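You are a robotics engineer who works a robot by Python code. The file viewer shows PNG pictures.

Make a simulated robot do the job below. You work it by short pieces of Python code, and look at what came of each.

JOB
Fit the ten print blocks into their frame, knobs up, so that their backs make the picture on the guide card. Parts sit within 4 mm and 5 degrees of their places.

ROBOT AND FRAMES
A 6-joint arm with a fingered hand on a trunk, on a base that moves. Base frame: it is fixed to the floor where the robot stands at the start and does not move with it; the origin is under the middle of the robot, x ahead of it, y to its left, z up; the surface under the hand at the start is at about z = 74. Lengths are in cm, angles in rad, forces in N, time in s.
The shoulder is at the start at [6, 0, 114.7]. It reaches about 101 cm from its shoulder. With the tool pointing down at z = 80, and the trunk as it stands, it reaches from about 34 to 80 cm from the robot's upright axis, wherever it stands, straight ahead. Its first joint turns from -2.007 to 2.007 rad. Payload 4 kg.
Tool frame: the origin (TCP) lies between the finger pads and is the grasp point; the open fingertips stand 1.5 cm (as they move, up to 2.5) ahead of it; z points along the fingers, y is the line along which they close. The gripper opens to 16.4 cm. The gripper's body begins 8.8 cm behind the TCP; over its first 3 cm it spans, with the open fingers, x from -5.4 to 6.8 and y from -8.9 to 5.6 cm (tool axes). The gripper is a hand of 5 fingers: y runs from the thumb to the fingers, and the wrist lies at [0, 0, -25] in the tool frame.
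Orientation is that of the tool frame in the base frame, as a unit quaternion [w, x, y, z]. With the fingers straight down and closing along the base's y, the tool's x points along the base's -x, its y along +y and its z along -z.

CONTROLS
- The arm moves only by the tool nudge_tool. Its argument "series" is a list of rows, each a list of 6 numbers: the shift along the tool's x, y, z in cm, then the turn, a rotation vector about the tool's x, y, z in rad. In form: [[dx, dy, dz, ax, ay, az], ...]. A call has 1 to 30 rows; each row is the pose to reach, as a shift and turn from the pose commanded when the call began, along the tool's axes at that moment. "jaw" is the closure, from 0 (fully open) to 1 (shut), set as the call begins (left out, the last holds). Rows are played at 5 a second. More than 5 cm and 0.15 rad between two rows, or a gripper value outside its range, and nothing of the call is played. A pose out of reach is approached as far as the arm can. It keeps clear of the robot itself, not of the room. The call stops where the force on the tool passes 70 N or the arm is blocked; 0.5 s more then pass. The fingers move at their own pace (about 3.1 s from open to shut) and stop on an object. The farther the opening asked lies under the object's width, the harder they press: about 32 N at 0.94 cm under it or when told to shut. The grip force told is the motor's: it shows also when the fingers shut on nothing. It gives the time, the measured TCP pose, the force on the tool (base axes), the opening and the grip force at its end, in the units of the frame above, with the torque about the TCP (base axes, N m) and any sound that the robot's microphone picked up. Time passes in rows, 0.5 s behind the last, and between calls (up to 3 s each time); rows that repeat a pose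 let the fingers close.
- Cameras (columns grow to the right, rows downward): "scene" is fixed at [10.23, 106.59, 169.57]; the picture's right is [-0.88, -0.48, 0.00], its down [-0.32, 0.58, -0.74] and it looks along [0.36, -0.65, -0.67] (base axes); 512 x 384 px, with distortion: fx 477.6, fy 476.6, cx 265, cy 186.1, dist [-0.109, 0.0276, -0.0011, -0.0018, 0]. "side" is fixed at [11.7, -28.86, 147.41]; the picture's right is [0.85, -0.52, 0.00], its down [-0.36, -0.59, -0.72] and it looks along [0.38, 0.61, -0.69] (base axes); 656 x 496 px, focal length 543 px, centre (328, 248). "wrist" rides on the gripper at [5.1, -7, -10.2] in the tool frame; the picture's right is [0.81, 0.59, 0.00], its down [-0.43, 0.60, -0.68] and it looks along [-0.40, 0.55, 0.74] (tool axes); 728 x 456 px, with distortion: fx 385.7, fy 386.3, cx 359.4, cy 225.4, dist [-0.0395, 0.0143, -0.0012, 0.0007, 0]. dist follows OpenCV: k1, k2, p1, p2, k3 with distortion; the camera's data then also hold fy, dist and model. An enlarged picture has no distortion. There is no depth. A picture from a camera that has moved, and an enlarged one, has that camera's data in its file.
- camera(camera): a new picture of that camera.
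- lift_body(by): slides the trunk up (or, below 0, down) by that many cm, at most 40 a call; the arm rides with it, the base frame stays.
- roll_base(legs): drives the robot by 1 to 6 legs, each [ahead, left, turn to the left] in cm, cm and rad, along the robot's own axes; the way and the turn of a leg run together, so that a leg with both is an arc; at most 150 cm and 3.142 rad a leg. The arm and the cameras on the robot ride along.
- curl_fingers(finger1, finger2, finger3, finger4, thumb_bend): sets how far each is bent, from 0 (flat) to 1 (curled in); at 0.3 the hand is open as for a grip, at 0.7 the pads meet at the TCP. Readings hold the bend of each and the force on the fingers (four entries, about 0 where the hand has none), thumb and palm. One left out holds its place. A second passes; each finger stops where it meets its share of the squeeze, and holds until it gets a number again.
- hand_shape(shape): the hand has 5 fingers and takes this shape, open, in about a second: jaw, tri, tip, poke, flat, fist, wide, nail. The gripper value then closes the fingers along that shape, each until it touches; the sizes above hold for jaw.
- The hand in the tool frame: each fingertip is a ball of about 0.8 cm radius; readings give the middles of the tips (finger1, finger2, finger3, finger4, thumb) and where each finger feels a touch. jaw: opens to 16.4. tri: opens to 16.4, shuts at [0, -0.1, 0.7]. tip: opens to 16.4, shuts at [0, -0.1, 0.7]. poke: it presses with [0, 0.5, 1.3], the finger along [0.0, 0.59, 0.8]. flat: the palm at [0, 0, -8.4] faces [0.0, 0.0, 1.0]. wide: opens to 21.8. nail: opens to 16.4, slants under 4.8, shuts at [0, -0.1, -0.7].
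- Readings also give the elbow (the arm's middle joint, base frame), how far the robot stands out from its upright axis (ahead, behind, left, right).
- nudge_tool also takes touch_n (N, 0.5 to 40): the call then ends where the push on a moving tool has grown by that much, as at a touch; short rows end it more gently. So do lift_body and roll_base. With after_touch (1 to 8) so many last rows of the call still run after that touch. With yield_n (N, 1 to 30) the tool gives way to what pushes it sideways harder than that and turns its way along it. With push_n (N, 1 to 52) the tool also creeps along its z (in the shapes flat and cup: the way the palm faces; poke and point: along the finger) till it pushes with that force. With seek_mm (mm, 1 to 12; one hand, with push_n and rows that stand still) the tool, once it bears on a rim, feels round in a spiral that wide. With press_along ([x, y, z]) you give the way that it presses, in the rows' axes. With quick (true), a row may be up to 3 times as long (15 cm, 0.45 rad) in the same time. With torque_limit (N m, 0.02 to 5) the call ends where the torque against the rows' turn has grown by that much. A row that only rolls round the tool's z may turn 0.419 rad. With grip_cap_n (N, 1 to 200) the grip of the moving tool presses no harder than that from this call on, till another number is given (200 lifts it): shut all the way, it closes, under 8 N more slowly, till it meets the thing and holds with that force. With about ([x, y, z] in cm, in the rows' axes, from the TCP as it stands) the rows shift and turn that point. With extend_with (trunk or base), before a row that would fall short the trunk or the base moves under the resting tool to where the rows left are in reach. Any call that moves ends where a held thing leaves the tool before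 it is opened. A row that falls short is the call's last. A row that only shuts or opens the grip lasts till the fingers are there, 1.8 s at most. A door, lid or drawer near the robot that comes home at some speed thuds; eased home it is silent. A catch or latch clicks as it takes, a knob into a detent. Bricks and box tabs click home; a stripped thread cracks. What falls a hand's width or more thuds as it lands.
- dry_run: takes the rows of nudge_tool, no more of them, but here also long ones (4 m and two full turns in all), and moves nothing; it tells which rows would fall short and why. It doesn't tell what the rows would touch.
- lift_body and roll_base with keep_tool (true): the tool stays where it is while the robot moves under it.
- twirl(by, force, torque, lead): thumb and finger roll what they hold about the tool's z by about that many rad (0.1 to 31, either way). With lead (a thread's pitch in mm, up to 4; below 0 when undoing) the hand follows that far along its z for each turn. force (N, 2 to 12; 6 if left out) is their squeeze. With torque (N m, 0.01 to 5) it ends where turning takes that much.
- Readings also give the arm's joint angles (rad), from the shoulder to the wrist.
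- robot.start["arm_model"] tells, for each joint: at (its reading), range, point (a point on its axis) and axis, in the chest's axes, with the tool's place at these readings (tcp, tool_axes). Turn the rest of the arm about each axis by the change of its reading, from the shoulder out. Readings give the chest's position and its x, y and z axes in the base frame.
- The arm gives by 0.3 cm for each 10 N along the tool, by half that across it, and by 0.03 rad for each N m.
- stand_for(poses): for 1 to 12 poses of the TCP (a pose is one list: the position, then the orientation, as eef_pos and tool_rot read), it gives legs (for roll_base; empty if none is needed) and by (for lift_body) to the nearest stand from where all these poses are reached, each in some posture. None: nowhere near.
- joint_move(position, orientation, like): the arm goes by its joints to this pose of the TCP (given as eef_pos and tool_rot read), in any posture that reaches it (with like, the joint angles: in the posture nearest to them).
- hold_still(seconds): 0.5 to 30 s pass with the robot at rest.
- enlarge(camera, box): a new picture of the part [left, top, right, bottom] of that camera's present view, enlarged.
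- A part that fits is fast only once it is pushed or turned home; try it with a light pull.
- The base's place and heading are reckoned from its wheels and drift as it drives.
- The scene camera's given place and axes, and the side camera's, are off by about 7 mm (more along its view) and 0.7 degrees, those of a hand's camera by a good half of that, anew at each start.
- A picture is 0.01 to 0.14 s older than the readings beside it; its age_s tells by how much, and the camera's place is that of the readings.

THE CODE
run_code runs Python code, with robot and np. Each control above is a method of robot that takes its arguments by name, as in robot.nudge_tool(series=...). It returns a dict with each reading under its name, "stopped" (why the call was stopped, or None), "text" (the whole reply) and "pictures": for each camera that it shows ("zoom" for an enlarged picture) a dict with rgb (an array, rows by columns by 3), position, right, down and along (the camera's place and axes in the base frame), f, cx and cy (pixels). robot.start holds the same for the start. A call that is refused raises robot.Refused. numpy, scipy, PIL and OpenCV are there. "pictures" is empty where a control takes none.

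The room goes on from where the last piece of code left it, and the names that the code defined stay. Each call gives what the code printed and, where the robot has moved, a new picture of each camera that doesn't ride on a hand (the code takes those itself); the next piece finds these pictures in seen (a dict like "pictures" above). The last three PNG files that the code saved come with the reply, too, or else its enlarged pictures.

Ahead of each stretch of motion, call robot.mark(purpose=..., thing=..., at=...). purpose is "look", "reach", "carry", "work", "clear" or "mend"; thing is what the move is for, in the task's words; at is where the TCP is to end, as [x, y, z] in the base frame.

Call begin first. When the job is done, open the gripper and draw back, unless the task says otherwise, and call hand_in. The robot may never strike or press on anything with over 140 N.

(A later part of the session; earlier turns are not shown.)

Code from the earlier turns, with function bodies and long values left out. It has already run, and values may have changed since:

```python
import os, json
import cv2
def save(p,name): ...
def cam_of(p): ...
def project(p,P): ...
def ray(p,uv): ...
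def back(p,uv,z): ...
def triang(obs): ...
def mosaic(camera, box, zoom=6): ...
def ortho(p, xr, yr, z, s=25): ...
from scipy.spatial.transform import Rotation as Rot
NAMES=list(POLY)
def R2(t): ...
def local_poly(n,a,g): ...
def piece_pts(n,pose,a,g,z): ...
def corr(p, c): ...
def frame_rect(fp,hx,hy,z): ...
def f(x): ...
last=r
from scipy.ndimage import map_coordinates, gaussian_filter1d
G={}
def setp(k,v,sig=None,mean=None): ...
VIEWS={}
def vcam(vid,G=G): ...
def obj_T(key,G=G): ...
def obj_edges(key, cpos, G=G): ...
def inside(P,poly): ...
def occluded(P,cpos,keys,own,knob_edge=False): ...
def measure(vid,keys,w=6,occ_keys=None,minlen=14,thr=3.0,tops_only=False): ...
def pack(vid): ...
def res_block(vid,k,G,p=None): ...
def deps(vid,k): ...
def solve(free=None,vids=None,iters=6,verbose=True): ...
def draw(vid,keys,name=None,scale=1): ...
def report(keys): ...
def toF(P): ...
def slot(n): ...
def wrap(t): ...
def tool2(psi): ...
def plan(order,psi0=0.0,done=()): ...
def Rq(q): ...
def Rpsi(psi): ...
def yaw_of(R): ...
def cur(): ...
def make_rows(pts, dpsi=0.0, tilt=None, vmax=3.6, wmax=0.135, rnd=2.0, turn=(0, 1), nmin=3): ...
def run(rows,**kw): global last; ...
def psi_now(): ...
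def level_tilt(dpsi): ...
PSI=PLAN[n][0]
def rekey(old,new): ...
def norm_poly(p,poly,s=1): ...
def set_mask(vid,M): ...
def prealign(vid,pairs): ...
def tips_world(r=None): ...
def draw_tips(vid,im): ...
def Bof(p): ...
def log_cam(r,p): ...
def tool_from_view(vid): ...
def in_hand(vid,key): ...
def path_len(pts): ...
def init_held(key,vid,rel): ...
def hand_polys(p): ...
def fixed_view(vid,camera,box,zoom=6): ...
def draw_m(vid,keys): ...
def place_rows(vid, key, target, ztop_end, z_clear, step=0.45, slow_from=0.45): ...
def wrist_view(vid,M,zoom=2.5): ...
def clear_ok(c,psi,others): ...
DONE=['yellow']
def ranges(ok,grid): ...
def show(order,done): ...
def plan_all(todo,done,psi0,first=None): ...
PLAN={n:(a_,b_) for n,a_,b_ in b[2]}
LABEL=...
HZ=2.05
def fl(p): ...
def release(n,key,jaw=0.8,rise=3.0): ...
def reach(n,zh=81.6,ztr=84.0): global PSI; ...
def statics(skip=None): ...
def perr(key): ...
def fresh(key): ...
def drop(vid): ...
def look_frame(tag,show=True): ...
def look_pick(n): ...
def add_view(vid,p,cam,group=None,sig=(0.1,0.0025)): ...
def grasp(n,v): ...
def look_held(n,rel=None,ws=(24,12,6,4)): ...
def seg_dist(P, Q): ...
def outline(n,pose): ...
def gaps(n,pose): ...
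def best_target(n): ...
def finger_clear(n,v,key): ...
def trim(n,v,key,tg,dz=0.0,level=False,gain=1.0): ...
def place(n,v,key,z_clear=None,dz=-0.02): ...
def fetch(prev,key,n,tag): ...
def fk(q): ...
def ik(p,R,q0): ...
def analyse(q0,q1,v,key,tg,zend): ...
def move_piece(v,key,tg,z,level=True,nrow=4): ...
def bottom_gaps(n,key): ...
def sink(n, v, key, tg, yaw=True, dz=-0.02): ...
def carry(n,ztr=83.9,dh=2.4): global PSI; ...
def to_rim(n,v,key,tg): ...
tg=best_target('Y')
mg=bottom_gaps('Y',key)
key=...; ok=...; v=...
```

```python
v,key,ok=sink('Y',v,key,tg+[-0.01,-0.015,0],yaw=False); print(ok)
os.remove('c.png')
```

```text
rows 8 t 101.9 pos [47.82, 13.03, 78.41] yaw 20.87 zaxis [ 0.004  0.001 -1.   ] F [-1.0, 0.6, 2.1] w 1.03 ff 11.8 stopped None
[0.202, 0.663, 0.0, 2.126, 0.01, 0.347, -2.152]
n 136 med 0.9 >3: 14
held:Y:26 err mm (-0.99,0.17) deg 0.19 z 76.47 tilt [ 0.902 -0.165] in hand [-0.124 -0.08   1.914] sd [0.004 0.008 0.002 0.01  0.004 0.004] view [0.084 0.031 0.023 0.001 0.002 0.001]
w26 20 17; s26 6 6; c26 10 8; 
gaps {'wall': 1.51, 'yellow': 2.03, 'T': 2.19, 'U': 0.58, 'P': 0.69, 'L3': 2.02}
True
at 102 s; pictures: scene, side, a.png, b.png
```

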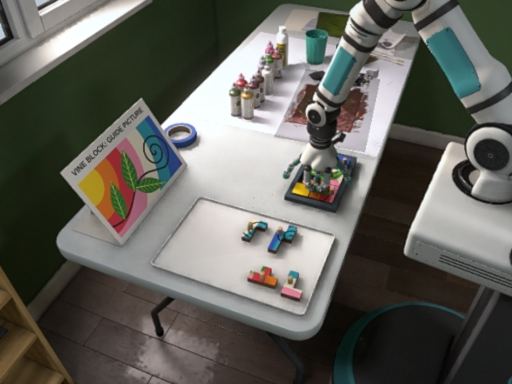

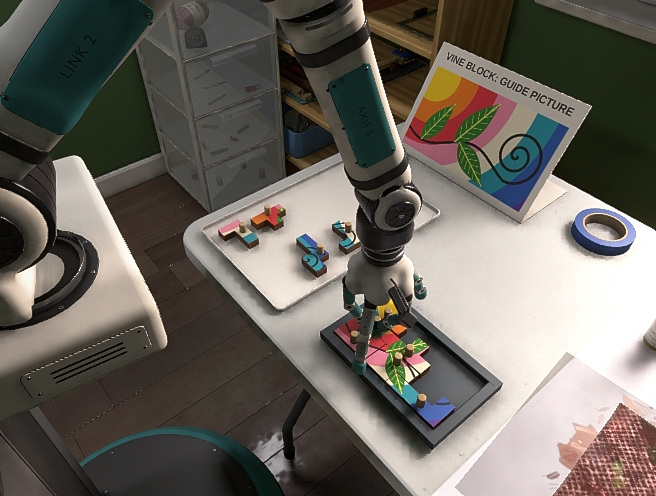

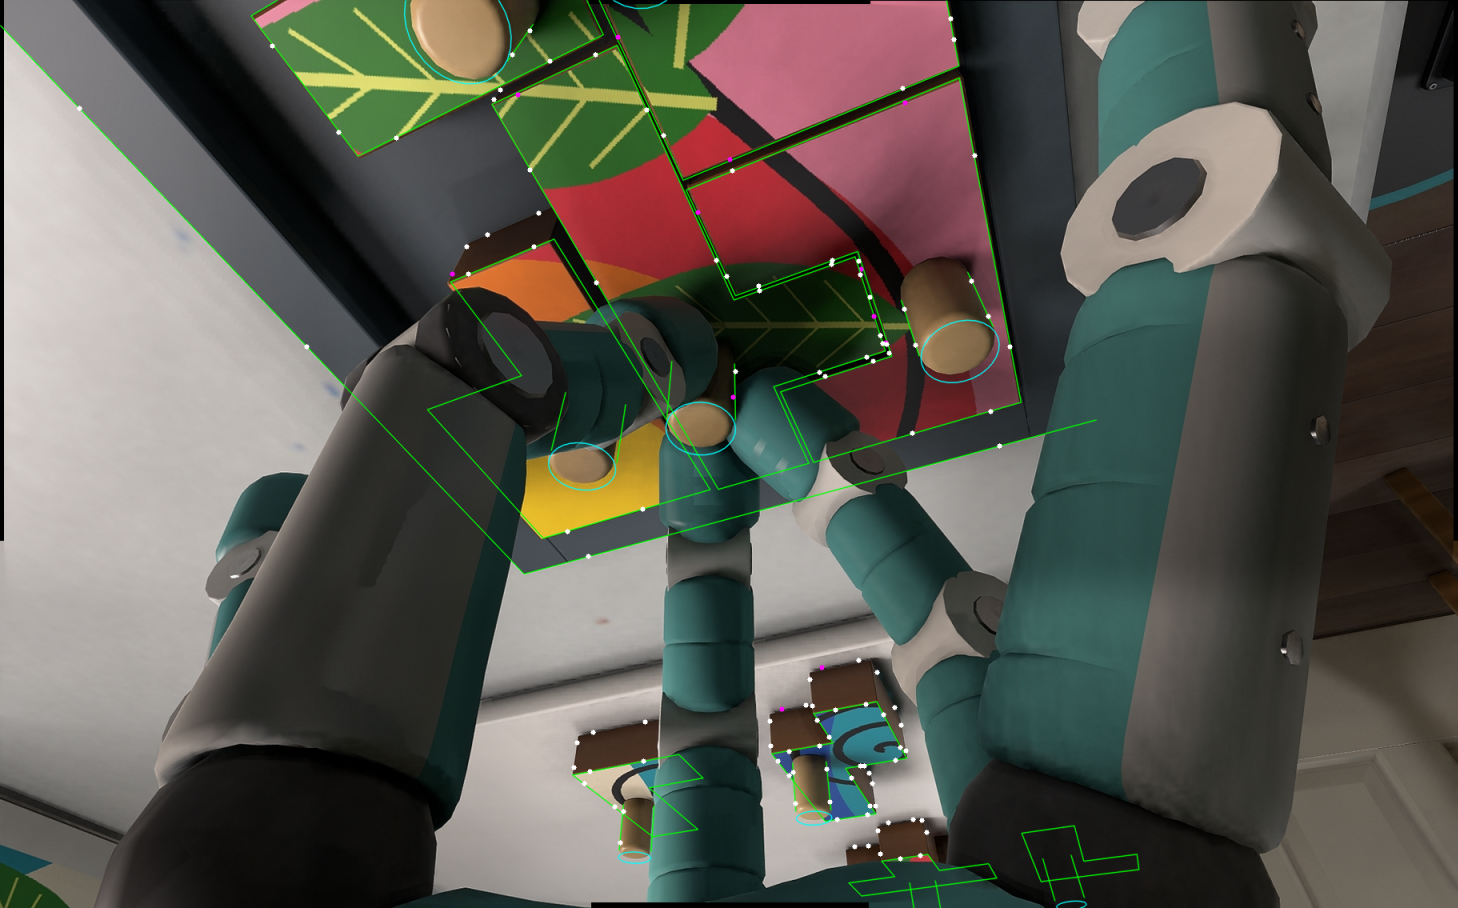

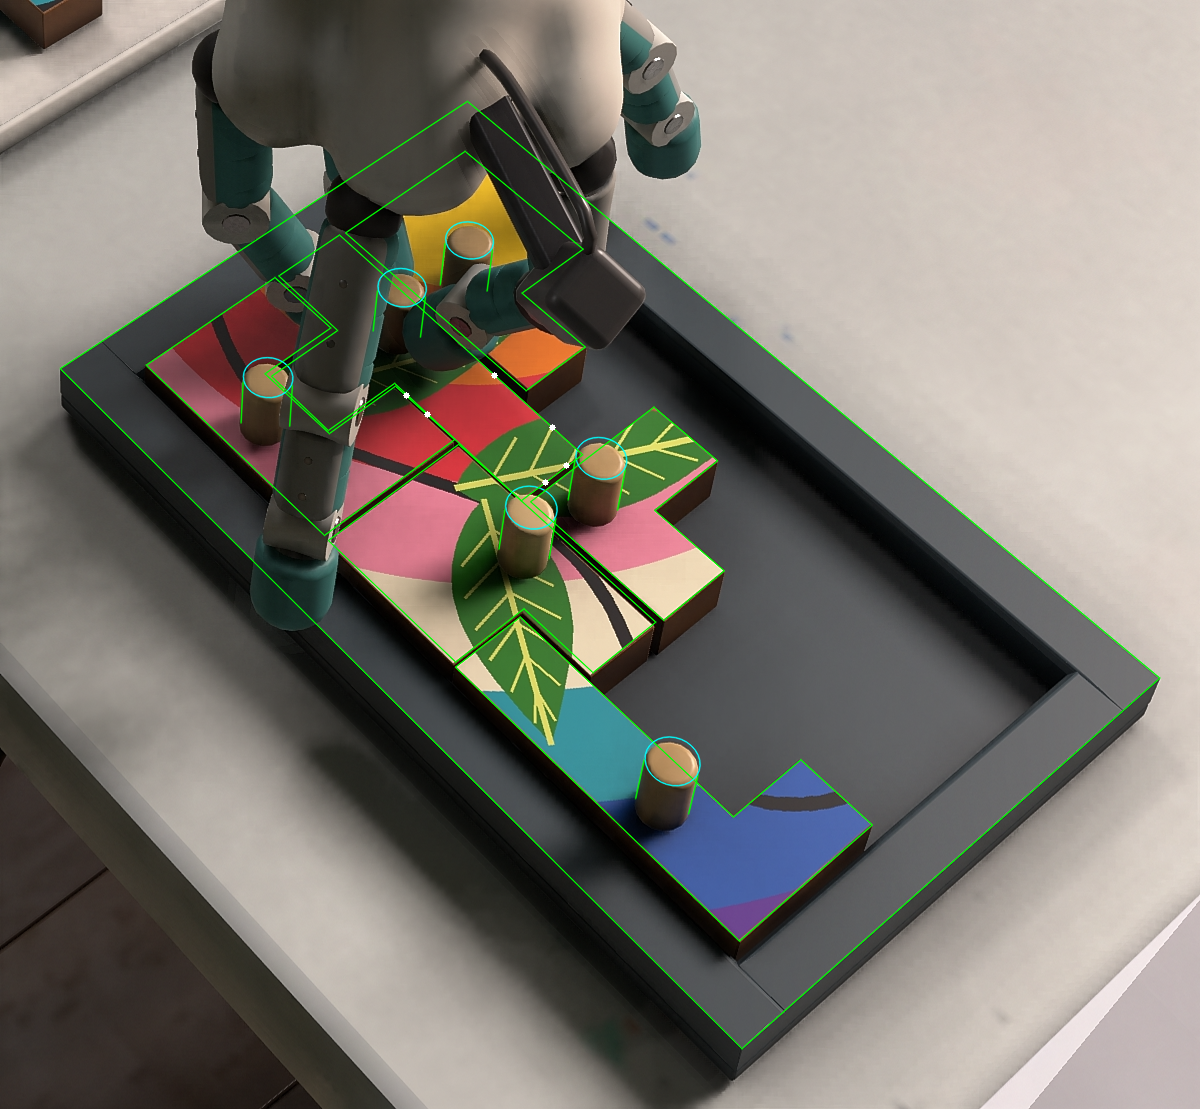

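```python
def measure(vid,keys,w=6,occ_keys=None,minlen=14,thr=3.0,tops_only=False):
    v=VIEWS[vid]; p=vcam(vid); cpos=p['position']
    if 'img' not in v: v['img']=cv2.GaussianBlur(np.sqrt(np.asarray(v['p']['rgb']).astype(np.float32))*16,(0,0),0.9)
    img=v['img']; H,W=img.shape[:2]
    v['obs']=[o for o in v['obs'] if o['key'] not in keys]
    for key in keys:
        E=obj_edges(key,cpos); m=(len(E)-2)//3
        seated=key.startswith('put') or (key.startswith('held') and G[key][3]<G['zp'][0]+0.5)
        for ei,(A,B) in enumerate(E):
            isf=key.startswith('frame'); knob=(not isf) and ei>=3*m
            if (tops_only or seated) and not isf and m<=ei<3*m: continue
            if min((A-cpos)@p['along'],(B-cpos)@p['along'])<2: continue
            ua,ub=project(p,A),project(p,B); Lp=np.linalg.norm(ub-ua)
            if Lp<minlen: continue
            if not isf and 2*m<=ei<3*m:
                j=ei-2*m; f1=np.cross(E[j][1]-E[j][0],B-A)@(cpos-A); f0=np.cross(E[j-1][1]-E[j-1][0],B-A)@(cpos-A)
                if f1*f0>0: continue
            N=int(np.clip(Lp/3,8,120)); t=np.linspace(0.07,0.93,N); P=A+t[:,None]*(B-A)
            uv=project(p,P); tg=(ub-ua)/Lp; nr=np.array([-tg[1],tg[0]])
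            ok=(uv[:,0]>w+12)&(uv[:,0]<W-w-12)&(uv[:,1]>w+12)&(uv[:,1]<H-w-12)
            for mk in v['masks']: ok&=~inside(uv,np.array(mk,float))
            if ok.sum()<5: continue
            ok&=~occluded(P,cpos,occ_keys or keys,key,knob)
            if ok.sum()<5: continue
            uv=uv[ok]; P=P[ok]; t=t[ok]
            s=np.arange(-w-1,w+1.01,0.5); S=uv[:,None]+s[None,:,None]*nr
            prof=np.stack([map_coordinates(img[...,c],[S[...,1],S[...,0]],order=1) for c in range(3)],-1)
            gr=np.gradient(prof,0.5,axis=1); gm=np.linalg.norm(gr,axis=2)
            if not isf and ei<m:
                outw=np.cross([0,0,1.],B-A); outw/=np.linalg.norm(outw); sgn=np.sign((project(p,A+0.05*outw)-ua)@nr)
                if seated or (not key.startswith('tray') and outw@(cpos-A)>0.15*np.linalg.norm(cpos-A)):
                    gm=gm*np.where(sgn*(gr@np.array([.3,.45,.25]))<0.25*gm,1,0.03)   # the print is brighter than the gap or the side
            gs=np.sqrt(gm); u=(uv-uv[0])@tg; u=u/max(u[-1],1e-6)
            offs=np.arange(-w,w+.01,0.5); best=None
            dmax=max(1.0,min(w,0.06*np.linalg.norm(uv[-1]-uv[0])))
            for dl in np.arange(-dmax,dmax+.01,0.5):
                ii=np.clip(np.round((offs[:,None]+dl*(u[None]-.5)-s[0])/0.5).astype(int),0,len(s)-1)
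                sc=gs[np.arange(len(u))[None],ii].mean(1)*(1-0.15*(offs/w)**2); j=sc.argmax()
                if best is None or sc[j]>best[0]: best=(sc[j],ii[j])
            ds=[];gg=[]
            for i,c in enumerate(best[1]):
                lo,hi=max(1,c-3),min(len(s)-2,c+3); j=lo+gm[i,lo:hi+1].argmax(); y0,y1,y2=gm[i,j-1:j+2]
                good=y1>=y0 and y1>=y2 and y1>thr
                ds.append(s[j]+(0.25*(y0-y2)/(y0-2*y1+y2-1e-9) if good else 0)); gg.append(good)
            ds=np.array(ds); gg=np.array(gg)
            if gg.sum()<max(5,0.45*len(gg)): continue
            inl=gg.copy()
            for it in range(4):
                cf=np.polyfit(u[inl],ds[inl],1); rs=ds-np.polyval(cf,u); inl=gg&(abs(rs)<(1.2 if it<1 else 0.7))
                if inl.sum()<5: break
            if inl.sum()<max(5,0.45*len(gg)): continue
            ids=np.where(inl)[0]; sg=0.5*max(1,np.sqrt(15/inl.sum()))
            for i in (ids[int(0.15*len(ids))],ids[int(0.85*len(ids))]):
                v['obs'].append(dict(key=key,e=ei,uv=uv[i]+np.polyval(cf,u[i])*nr,sig=sg*(1.6 if (not isf and m<=ei<3*m) else 1)))
    pack(vid)
def carry(n,ztr=84.2,dh=None):
    global PSI
    p0=cur()[0]; s=slot(n)+[0.0,0.05]; theta=G['tray:'+n][2]; zh=G['zp'][0]+HZ+3.7
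    d=wrap(G['frame'][2]-theta); want=PLAN[n][1]-PLAN[n][0]; d+=2*np.pi*np.round((want-d)/(2*np.pi))
    pts=[[p0[0],p0[1],ztr],[s[0],s[1],ztr],[s[0],s[1],zh]]; L=path_len(pts)-1.6
    rows=make_rows(pts,d,tilt=level_tilt(d),rnd=1.6,turn=(4.2/L,1-1.2/L),wmax=0.145,vmax=4.0)
    t=robot.dry_run(series=rows)['text'].split('\n')[0]; assert t.startswith('every row'),t
    robot.mark(purpose='carry',thing=LABEL[n],at=fl([s[0],s[1],G['zp'][0]+HZ]))
    r=run(rows); PSI=PSI+d; print(r['fingertips'],r['finger forces'],r['joint angles']); return r
HZ=2.1
v,key,ok=fetch('Y',key,'T','6'); print(ok)
if key.startswith('held'): bottom_gaps('T',key); tg=best_target('T')
```

```text
rows 5 t 104.9 pos [47.83, 13.05, 81.39] yaw 20.87 zaxis [ 0.004  0.001 -1.   ] F [0.4, -0.3, -0.5] w 3.36 ff 0.1 stopped None
rows 11 t 107.6 pos [45.77, 47.41, 81.28] yaw 21.68 zaxis [-0.002  0.002 -1.   ] F [-0.5, -0.5, 0.2] w 3.36 ff 0.1 stopped None
n 218 med 0.43 >3: 0
frame shift [-0.     0.001  0.   ] zp [76.483]
put:yellow err mm (0.57,0.05) deg 0.78
put:L5 err mm (-0.56,0.12) deg 0.31
put:P err mm (-0.77,-0.27) deg 0.16
put:L3 err mm (0.38,-0.55) deg 0.88
put:U err mm (-0.77,0.15) deg -0.00
put:Y err mm (-1.00,0.02) deg -0.19
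n 82 med 0.66 >3: 5
tray:T moved [0.001 0.007 0.001] obs 62 good 59 view [ 0.01  -0.012 -0.119 -0.002  0.002  0.003] tool [45.796 47.348 81.25 ]
pick check True
rows 3 t 108.7 pos [46.12, 47.53, 78.23] yaw 21.68 zaxis [-0.002  0.002 -1.   ] F [0.2, 0.0, 0.1] w 3.36 ff 0.0 stopped None
rows 1 t 110.6 pos [46.11, 47.5, 78.23] yaw 21.68 zaxis [-0.002  0.002 -1.   ] F [0.5, 0.4, -0.6] w 0.79 ff 12.1 stopped None
[[10.13, -3.33, -0.15], [0.66, 0.92, 0.7], [-0.67, 0.94, 0.62], [-10.22, -3.25, -0.15], [0.03, -1.2, 0.63]] [0.0, 7.5, 7.5, 0.0, 11.9, 0.0]
grip True
rows 15 t 114.0 pos [53.67, 8.63, 82.55] yaw -69.80 zaxis [ 0.003  0.    -1.   ] F [-0.2, -0.3, -1.8] w 0.79 ff 11.7 stopped None
[[8.84, -2.83, 0.49], [0.64, 0.95, 0.6], [-0.67, 0.94, 0.62], [-9.01, -2.92, 0.56], [0.03, -1.2, 0.63]] [0.0, 7.3, 7.7, 0.0, 11.4, 0.0] [0.262, 0.661, 0.0, 1.932, 0.003, 0.546, -0.623]
n 120 med 0.7 >3: 5
held:T:28 err mm (1.94,-1.46) deg 1.80 z 80.49 tilt [0.968 0.077] in hand [0.014 0.022 2.036] sd [0.006 0.004 0.002 0.009 0.003 0.002] view [ 0.1    0.038 -0.075  0.003 -0.001  0.   ]
w28 26 26; s28 26 26; c28 12 12; 
tips to nearest knob [3.381 5.078 6.122 7.804 4.218] tip bottoms over block tops [0.621 0.622 0.623 0.831 0.611]
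True
gaps mm {'wall': -1.34, 'yellow': 1.47, 'L3': -0.84} lowest corner over block tops 2.35
target shift [0.563 0.062 0.003] gaps {'wall': 1.14, 'yellow': 0.92, 'Y': 3.09, 'L3': 1.4}
at 114 s; pictures: scene, side, a.png, b.png, c.png
```

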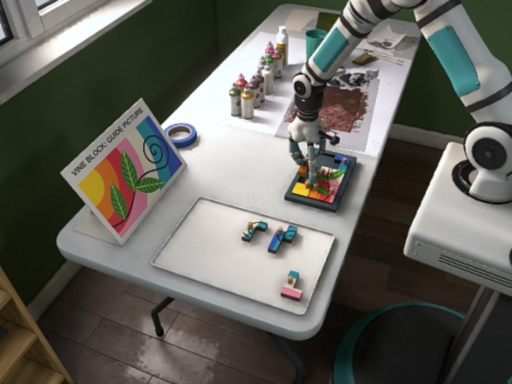

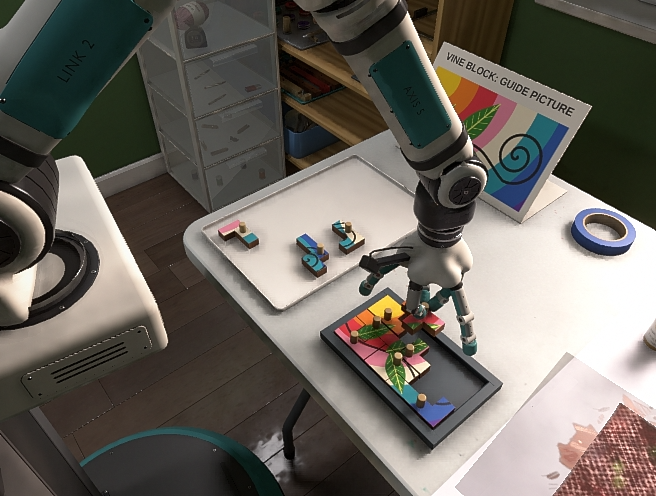

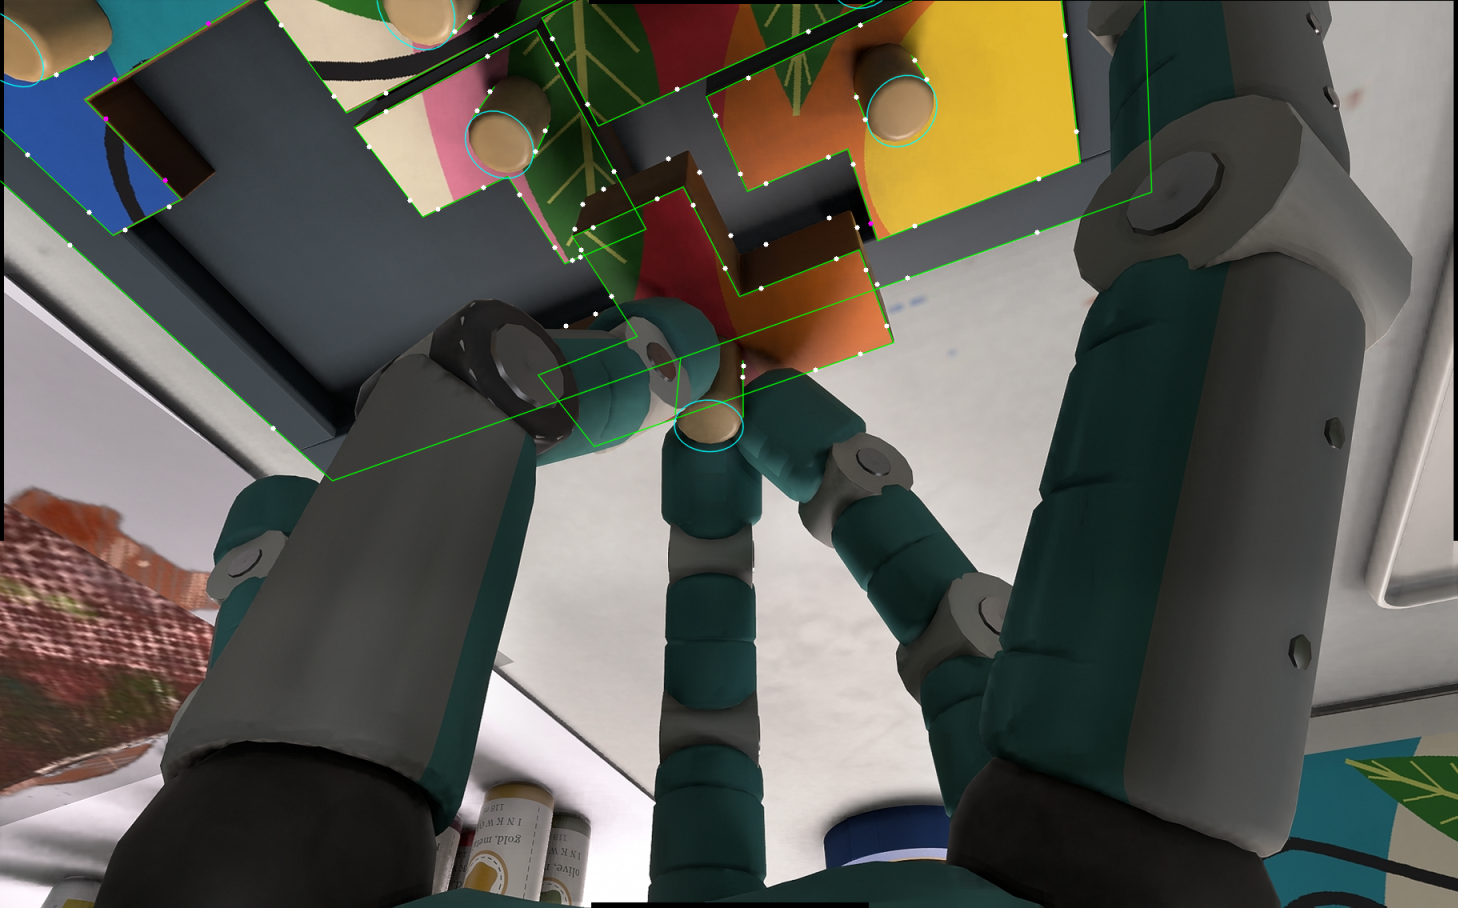

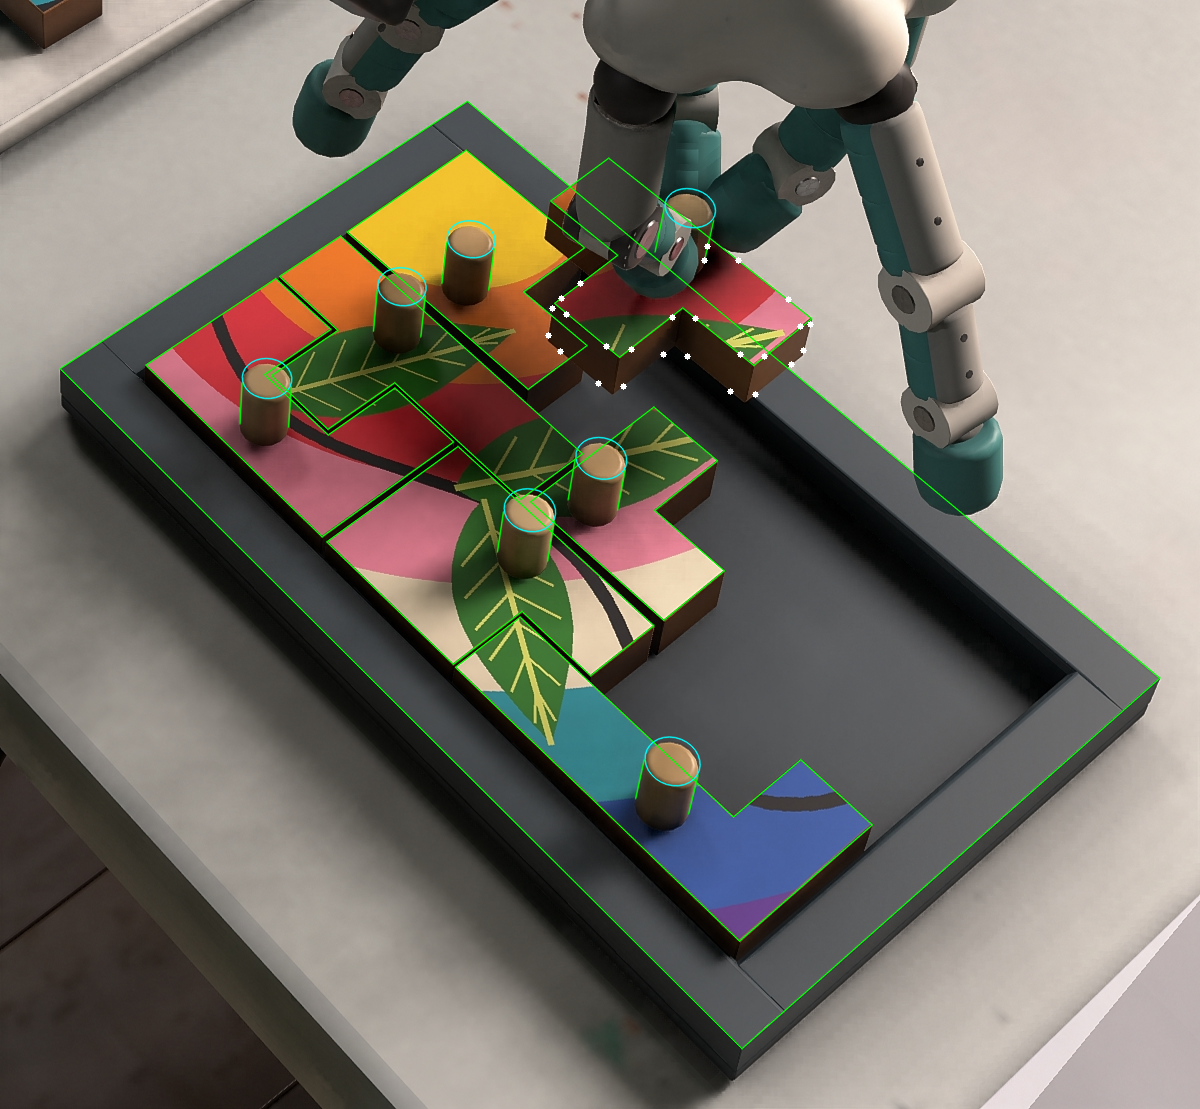

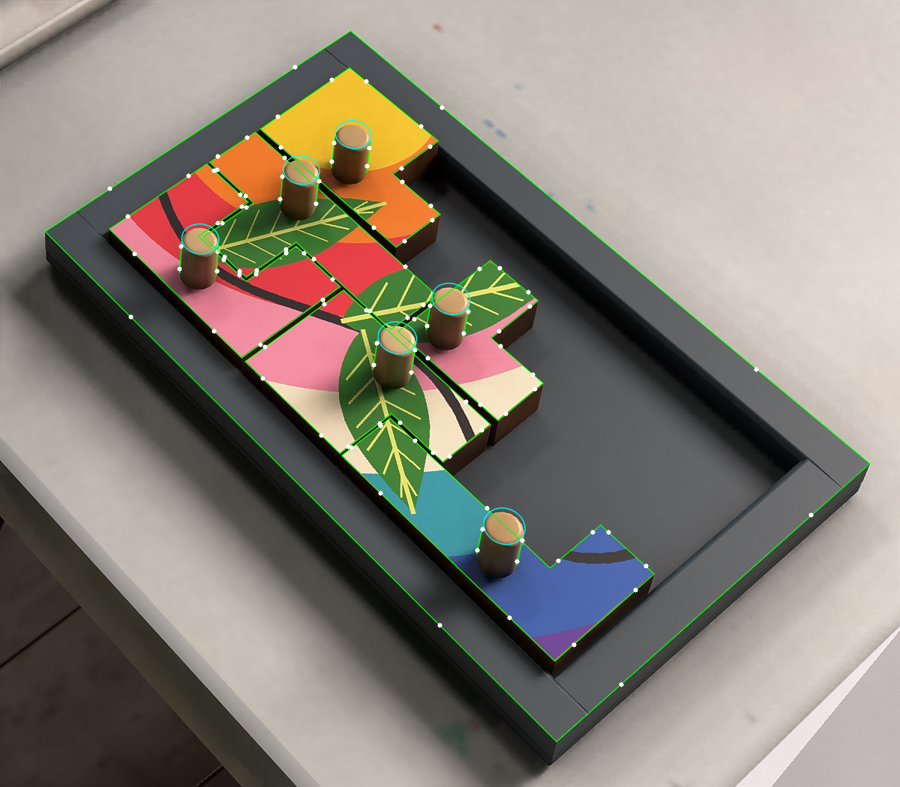

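```python
def insert(n,v,key):
    tg=best_target(n)
    v,key=to_rim(n,v,key,tg); mg=bottom_gaps(n,key); ok=False
    Ro,to=obj_T(key); off=np.linalg.norm((to-1.6*Ro[:,2])[:2]-tg[:2]); low=obj_edges(key,np.array([0,0,200.]))[:,0,2].min()-G['zp'][0]
    print('off',off)
    if mg>0.25 or (off<0.16 and low>0.06):
        v,key,ok=sink(n,v,key,tg,yaw=abs(wrap(G[key][2]-tg[2]))>0.008)
    return v,key,tg,ok
v,key,tg,ok=insert('T',v,key); print(ok)
os.remove('c.png')
```

```text
target shift [0.563 0.062 0.003] gaps {'wall': 1.14, 'yellow': 0.92, 'Y': 3.09, 'L3': 1.4}
rows 5 t 115.5 pos [53.51, 8.8, 80.29] yaw -71.45 zaxis [-0.002  0.001 -1.   ] F [-0.8, 0.3, -0.1] w 0.79 ff 11.4 stopped None
[0.26, 0.71, 0.0, 1.923, 0.0, 0.506, -0.588]
n 128 med 0.89 >3: 14
held:T:29 err mm (0.32,-0.73) deg 0.06 z 78.30 tilt [ 0.751 -0.062] in hand [0.012 0.023 2.036] sd [0.005 0.004 0.002 0.009 0.003 0.003] view [-0.096  0.028  0.001  0.002 -0.002  0.001]
w29 28 27; s29 26 24; c29 12 12; 
gaps mm {'wall': 1.31, 'yellow': 0.66, 'Y': 2.83, 'L3': 0.66} lowest corner over block tops 0.17
off 0.05529928052606313
rows 6 t 117.1 pos [53.71, 8.96, 78.53] yaw -71.45 zaxis [-0.003 -0.    -1.   ] F [-2.2, 0.2, 0.3] w 0.8 ff 11.9 stopped None
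[0.257, 0.754, 0.0, 1.909, -0.002, 0.478, -0.583]
n 90 med 1.17 >3: 13
held:T:30 err mm (0.87,0.82) deg 0.15 z 76.49 tilt [0.038 0.937] in hand [ 0.018 -0.008  2.019] sd [0.006 0.005 0.002 0.009 0.004 0.003] view [-0.043 -0.055 -0.098  0.001 -0.002  0.   ]
w30 14 12; s30 14 14; c30 6 6; 
gaps {'wall': 0.75, 'yellow': 0.58, 'Y': 3.36, 'L3': 1.82, 'pink': 2.19}
False
at 117 s; pictures: scene, side, a.png, b.png
```

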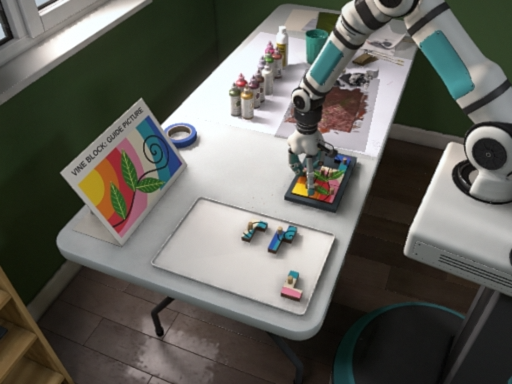

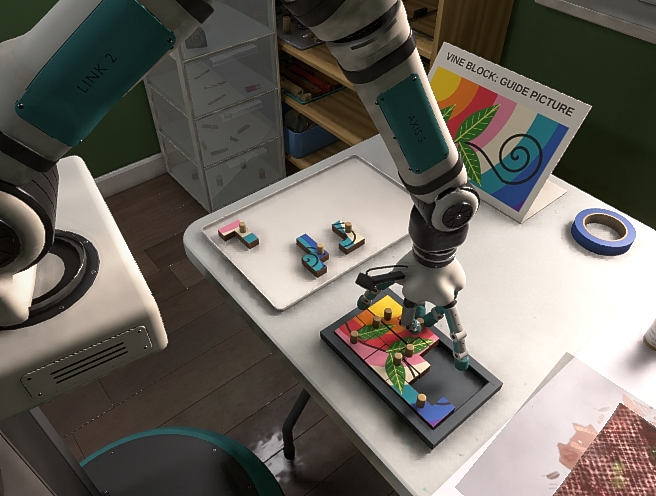

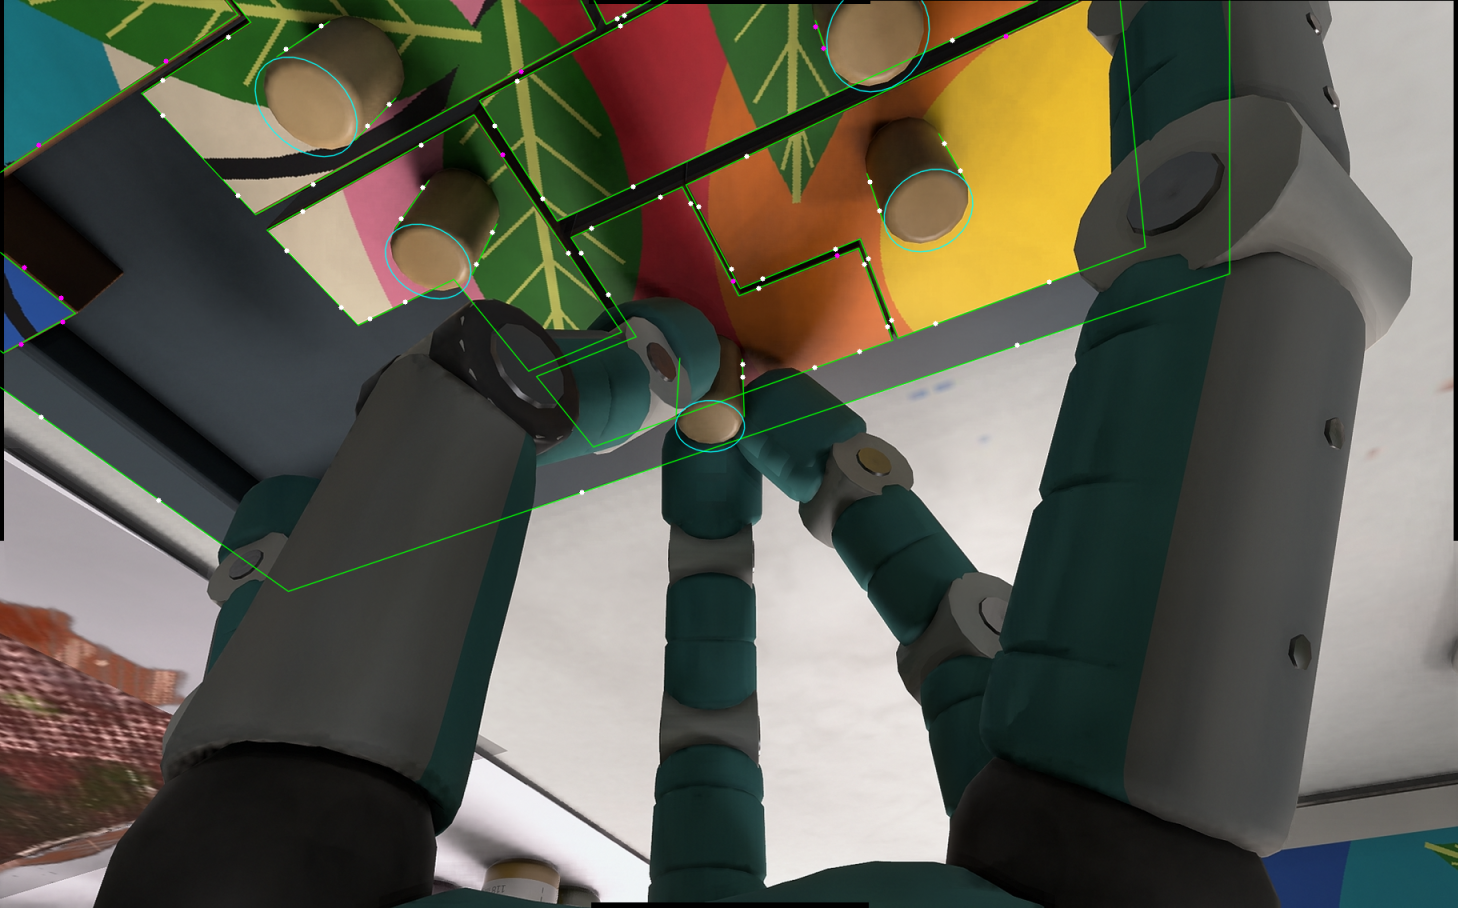

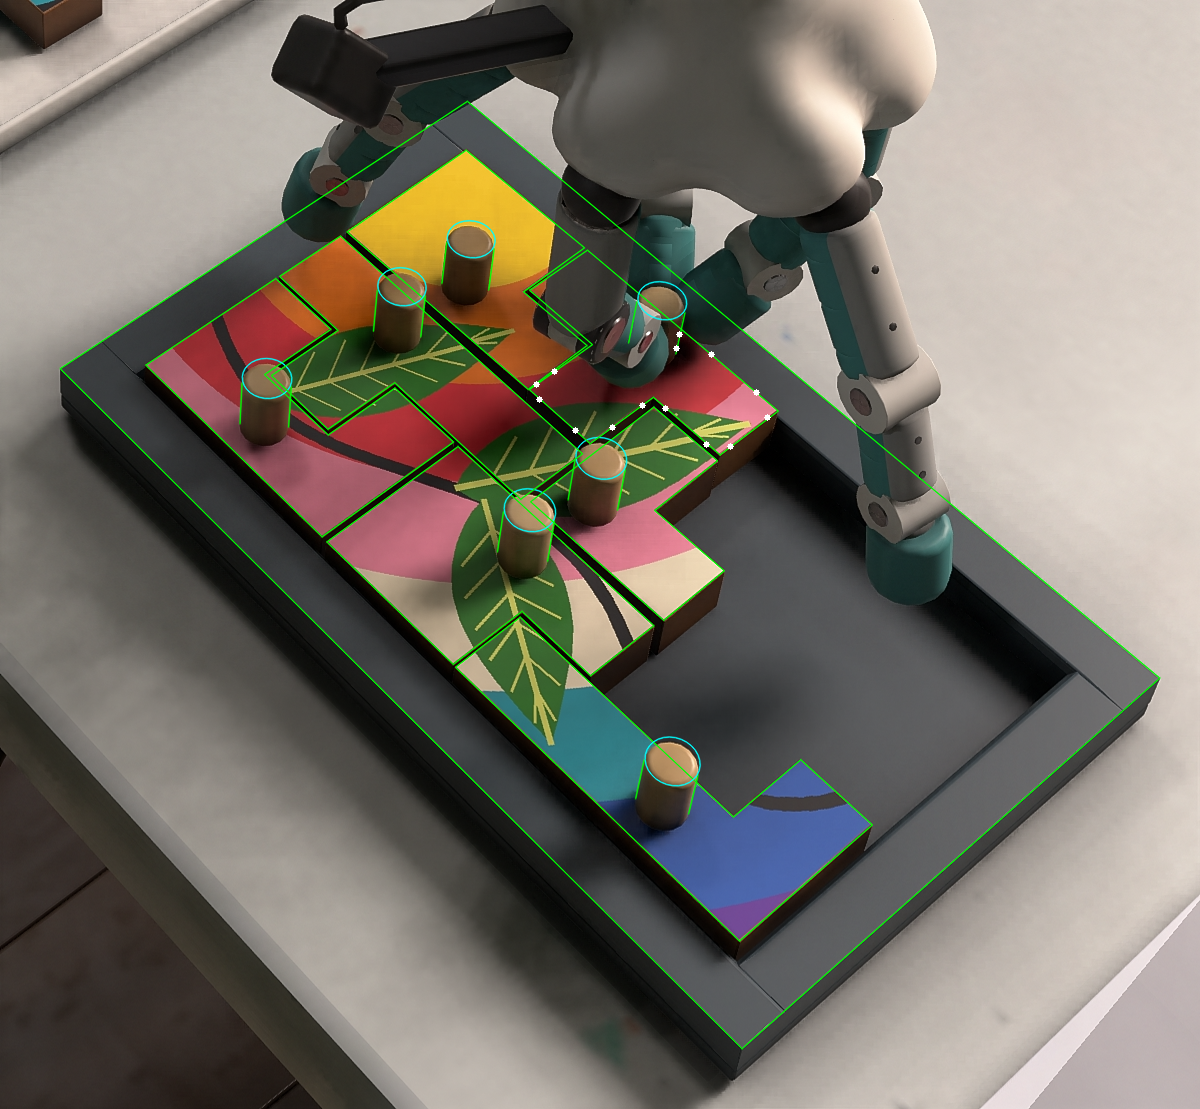

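```python
def gaps(n,pose):
    P=outline(n,pose); F=toF(P); out={'wall':np.r_[6.06-abs(F[:,0]),10.86-abs(F[:,1])]}
    for m in NAMES:
        if m!=n: out[m]=seg_dist(P,outline(m,G['put:'+m] if m in DONE else np.r_[slot(m),G['frame'][2]]))
    return out
v,key,ok=fetch('T',key,'spiral','7'); print(ok)
if key.startswith('held'): bottom_gaps('spiral',key); tg=best_target('spiral')
```

```text
rows 5 t 119.5 pos [53.43, 8.92, 81.49] yaw -71.45 zaxis [-0.001 -0.002 -1.   ] F [-0.1, 0.6, -0.4] w 3.13 ff 0.1 stopped None
rows 9 t 121.8 pos [56.99, 34.91, 81.77] yaw -69.22 zaxis [ 0.005 -0.006 -1.   ] F [-0.5, 0.5, -0.6] w 3.13 ff 0.1 stopped None
n 258 med 0.44 >3: 0
frame shift [ 0.  0. -0.] zp [76.483]
put:yellow err mm (0.58,0.26) deg 0.61
put:L5 err mm (-0.55,0.11) deg 0.31
put:P err mm (-0.77,-0.27) deg 0.16
put:L3 err mm (0.42,-0.52) deg 0.85
put:U err mm (-0.77,0.15) deg -0.00
put:Y err mm (-1.00,0.02) deg -0.17
put:T err mm (0.64,0.74) deg 0.03
n 60 med 0.43 >3: 1
tray:spiral moved [ 0.007  0.004 -0.001] obs 56 good 55 view [-0.046 -0.034 -0.237 -0.001 -0.     0.002] tool [56.992 34.768 81.78 ]
pick check True
rows 4 t 123.0 pos [56.9, 34.75, 78.0] yaw -69.22 zaxis [ 0.007 -0.005 -1.   ] F [0.2, -0.3, -0.3] w 3.13 ff 0.1 stopped None
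rows 1 t 124.7 pos [56.89, 34.74, 78.02] yaw -69.22 zaxis [ 0.008 -0.003 -1.   ] F [-0.4, 0.3, -0.2] w 0.68 ff 8.2 stopped None
[[10.5, -3.4, -0.43], [0.68, 1.06, 0.52], [-0.77, 1.04, 0.67], [-10.51, -3.38, -0.52], [-0.05, -1.08, 0.67]] [0.0, 4.4, 6.5, 0.0, 9.0, 0.0]
grip True
rows 15 t 128.2 pos [49.7, 1.12, 82.17] yaw 20.15 zaxis [-0.002 -0.    -1.   ] F [-0.6, -0.5, -0.6] w 0.68 ff 12.3 stopped None
[[8.89, -2.81, 0.52], [0.68, 1.06, 0.52], [-0.77, 1.04, 0.67], [-9.01, -2.86, 0.58], [-0.05, -1.08, 0.67]] [0.0, 6.3, 7.9, 0.0, 11.6, 0.0] [0.435, 0.656, 0.0, 1.962, 0.002, 0.525, -2.363]
n 152 med 0.59 >3: 7
held:spiral:32 err mm (1.70,1.00) deg 1.25 z 80.21 tilt [-1.371  2.703] in hand [-0.012  0.094  1.908] sd [0.005 0.006 0.002 0.01  0.003 0.002] view [ 0.067 -0.029 -0.019  0.001  0.002 -0.001]
w32 22 21; s32 18 18; c32 14 13; 
tips to nearest knob [4.031 4.081 3.721 9.531 5.211] tip bottoms over block tops [0.113 0.56  0.483 0.95  0.427]
True
gaps mm {'P': 0.48, 'L3': -0.19, 'L5': 2.81} lowest corner over block tops 1.93
target shift [-0.064 -0.277  0.101] gaps {'P': 1.43, 'L3': 1.0, 'L5': 1.94}
at 128 s; pictures: scene, side, a.png, b.png, c.png
```

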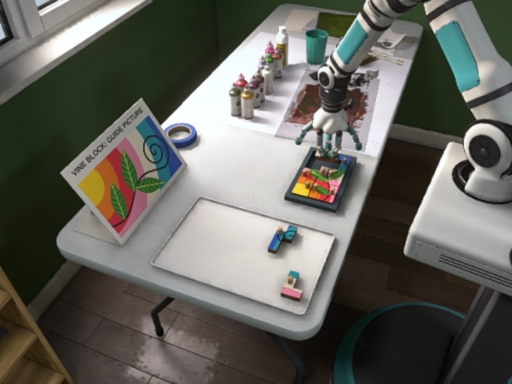

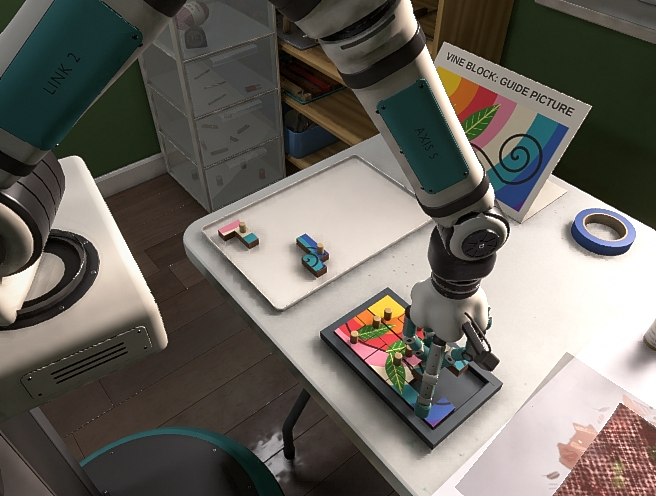

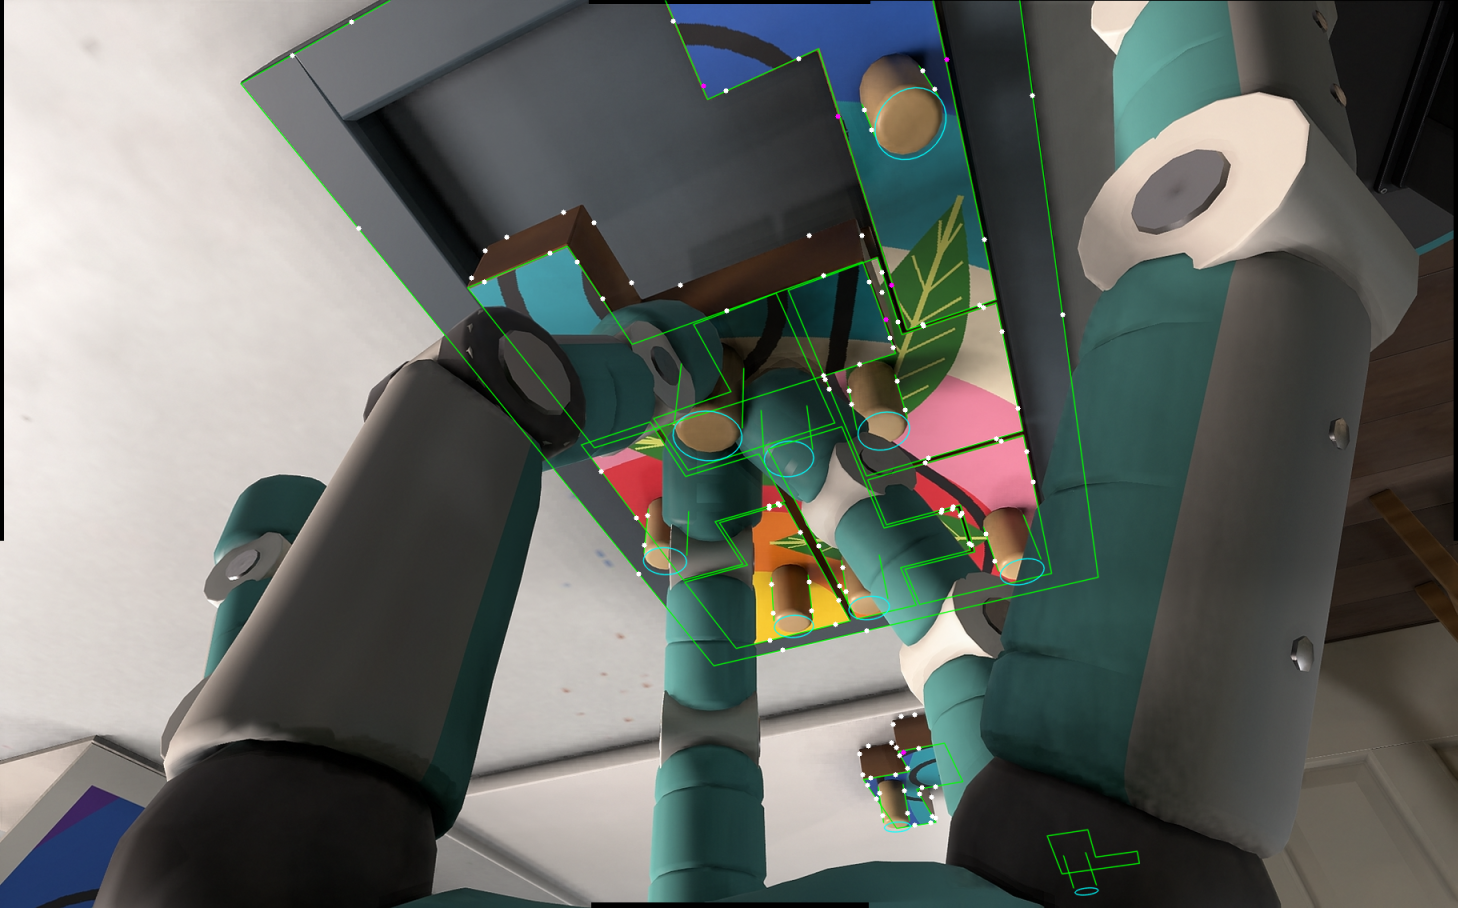

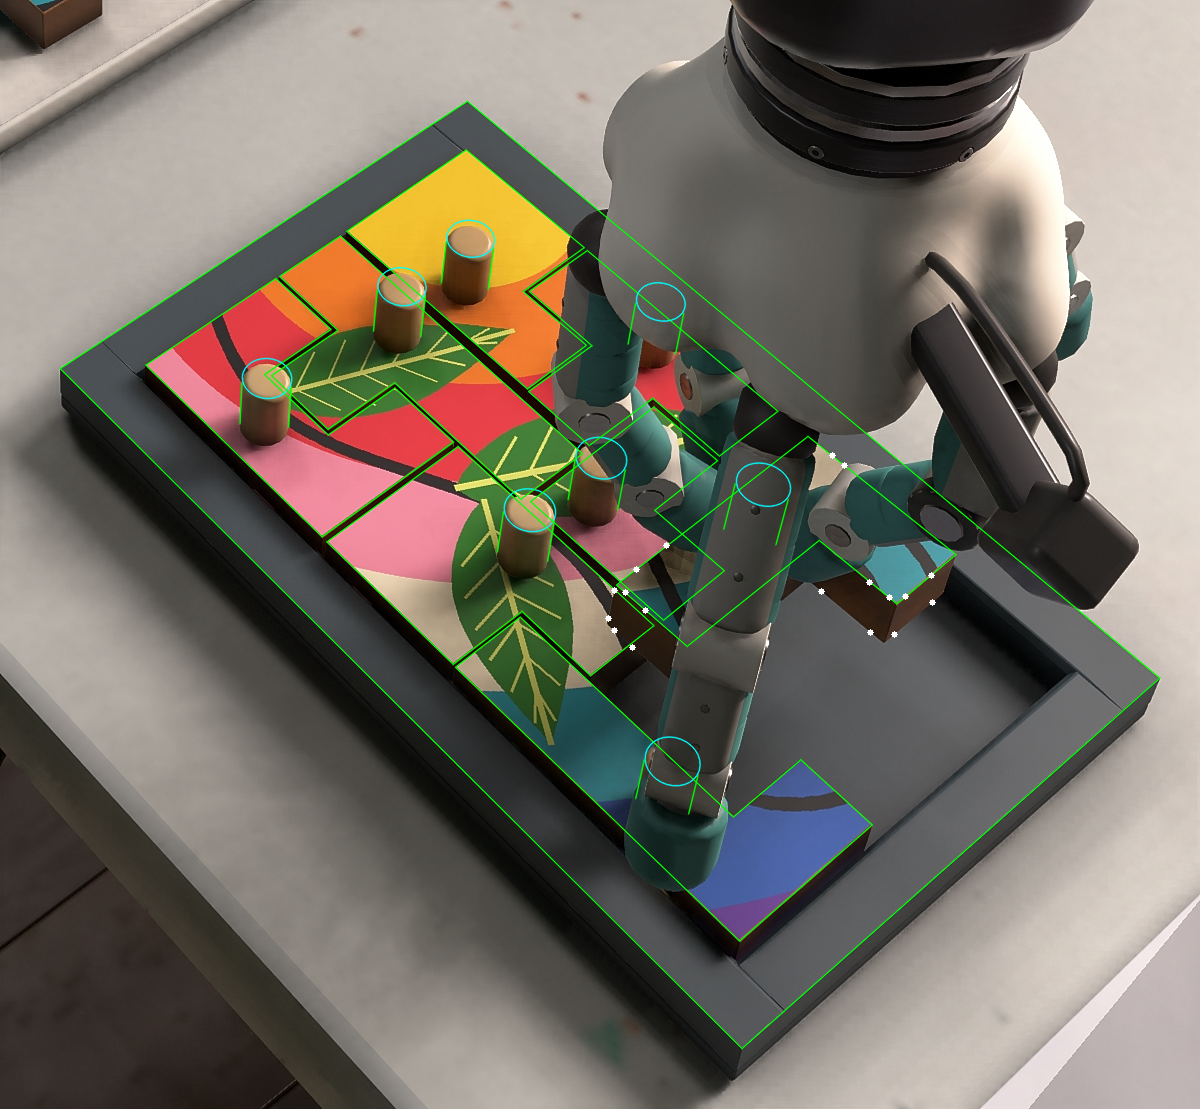

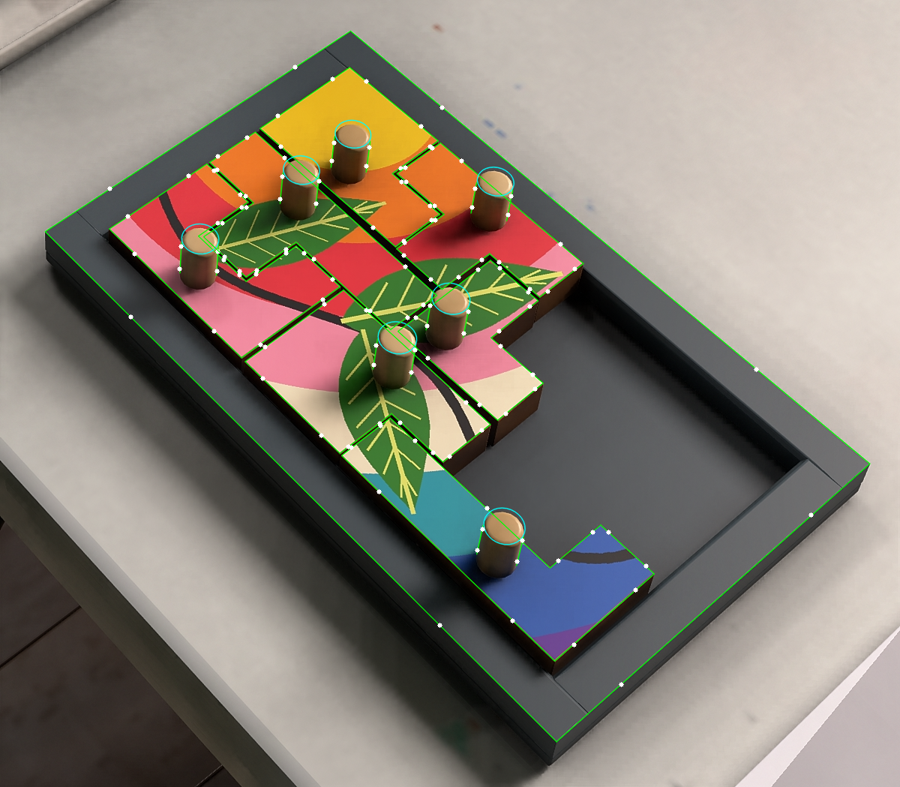

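```python
v,key,tg,ok=insert('spiral',v,key); print(ok)
os.remove('c.png')
```

```text
target shift [-0.064 -0.277  0.101] gaps {'P': 1.43, 'L3': 1.0, 'L5': 1.94}
rows 5 t 129.7 pos [49.3, 0.77, 80.31] yaw 19.11 zaxis [ 0.042  0.027 -0.999] F [-0.1, -0.1, -0.1] w 0.68 ff 12.1 stopped None
[0.468, 0.682, 0.0, 1.984, 0.101, 0.45, -2.468]
n 142 med 0.51 >3: 12
held:spiral:33 err mm (-1.94,-1.37) deg 0.40 z 78.49 tilt [0.156 0.205] in hand [-0.01   0.097  1.912] sd [0.005 0.006 0.002 0.01  0.003 0.003] view [ 0.033  0.122 -0.051  0.001  0.    -0.   ]
w33 22 21; s33 18 18; c33 12 11; 
gaps mm {'P': 2.56, 'L3': 2.09, 'L5': 0.07} lowest corner over block tops 0.38
off 0.2163038857131078
False
at 130 s; pictures: scene, side, a.png, b.png
```

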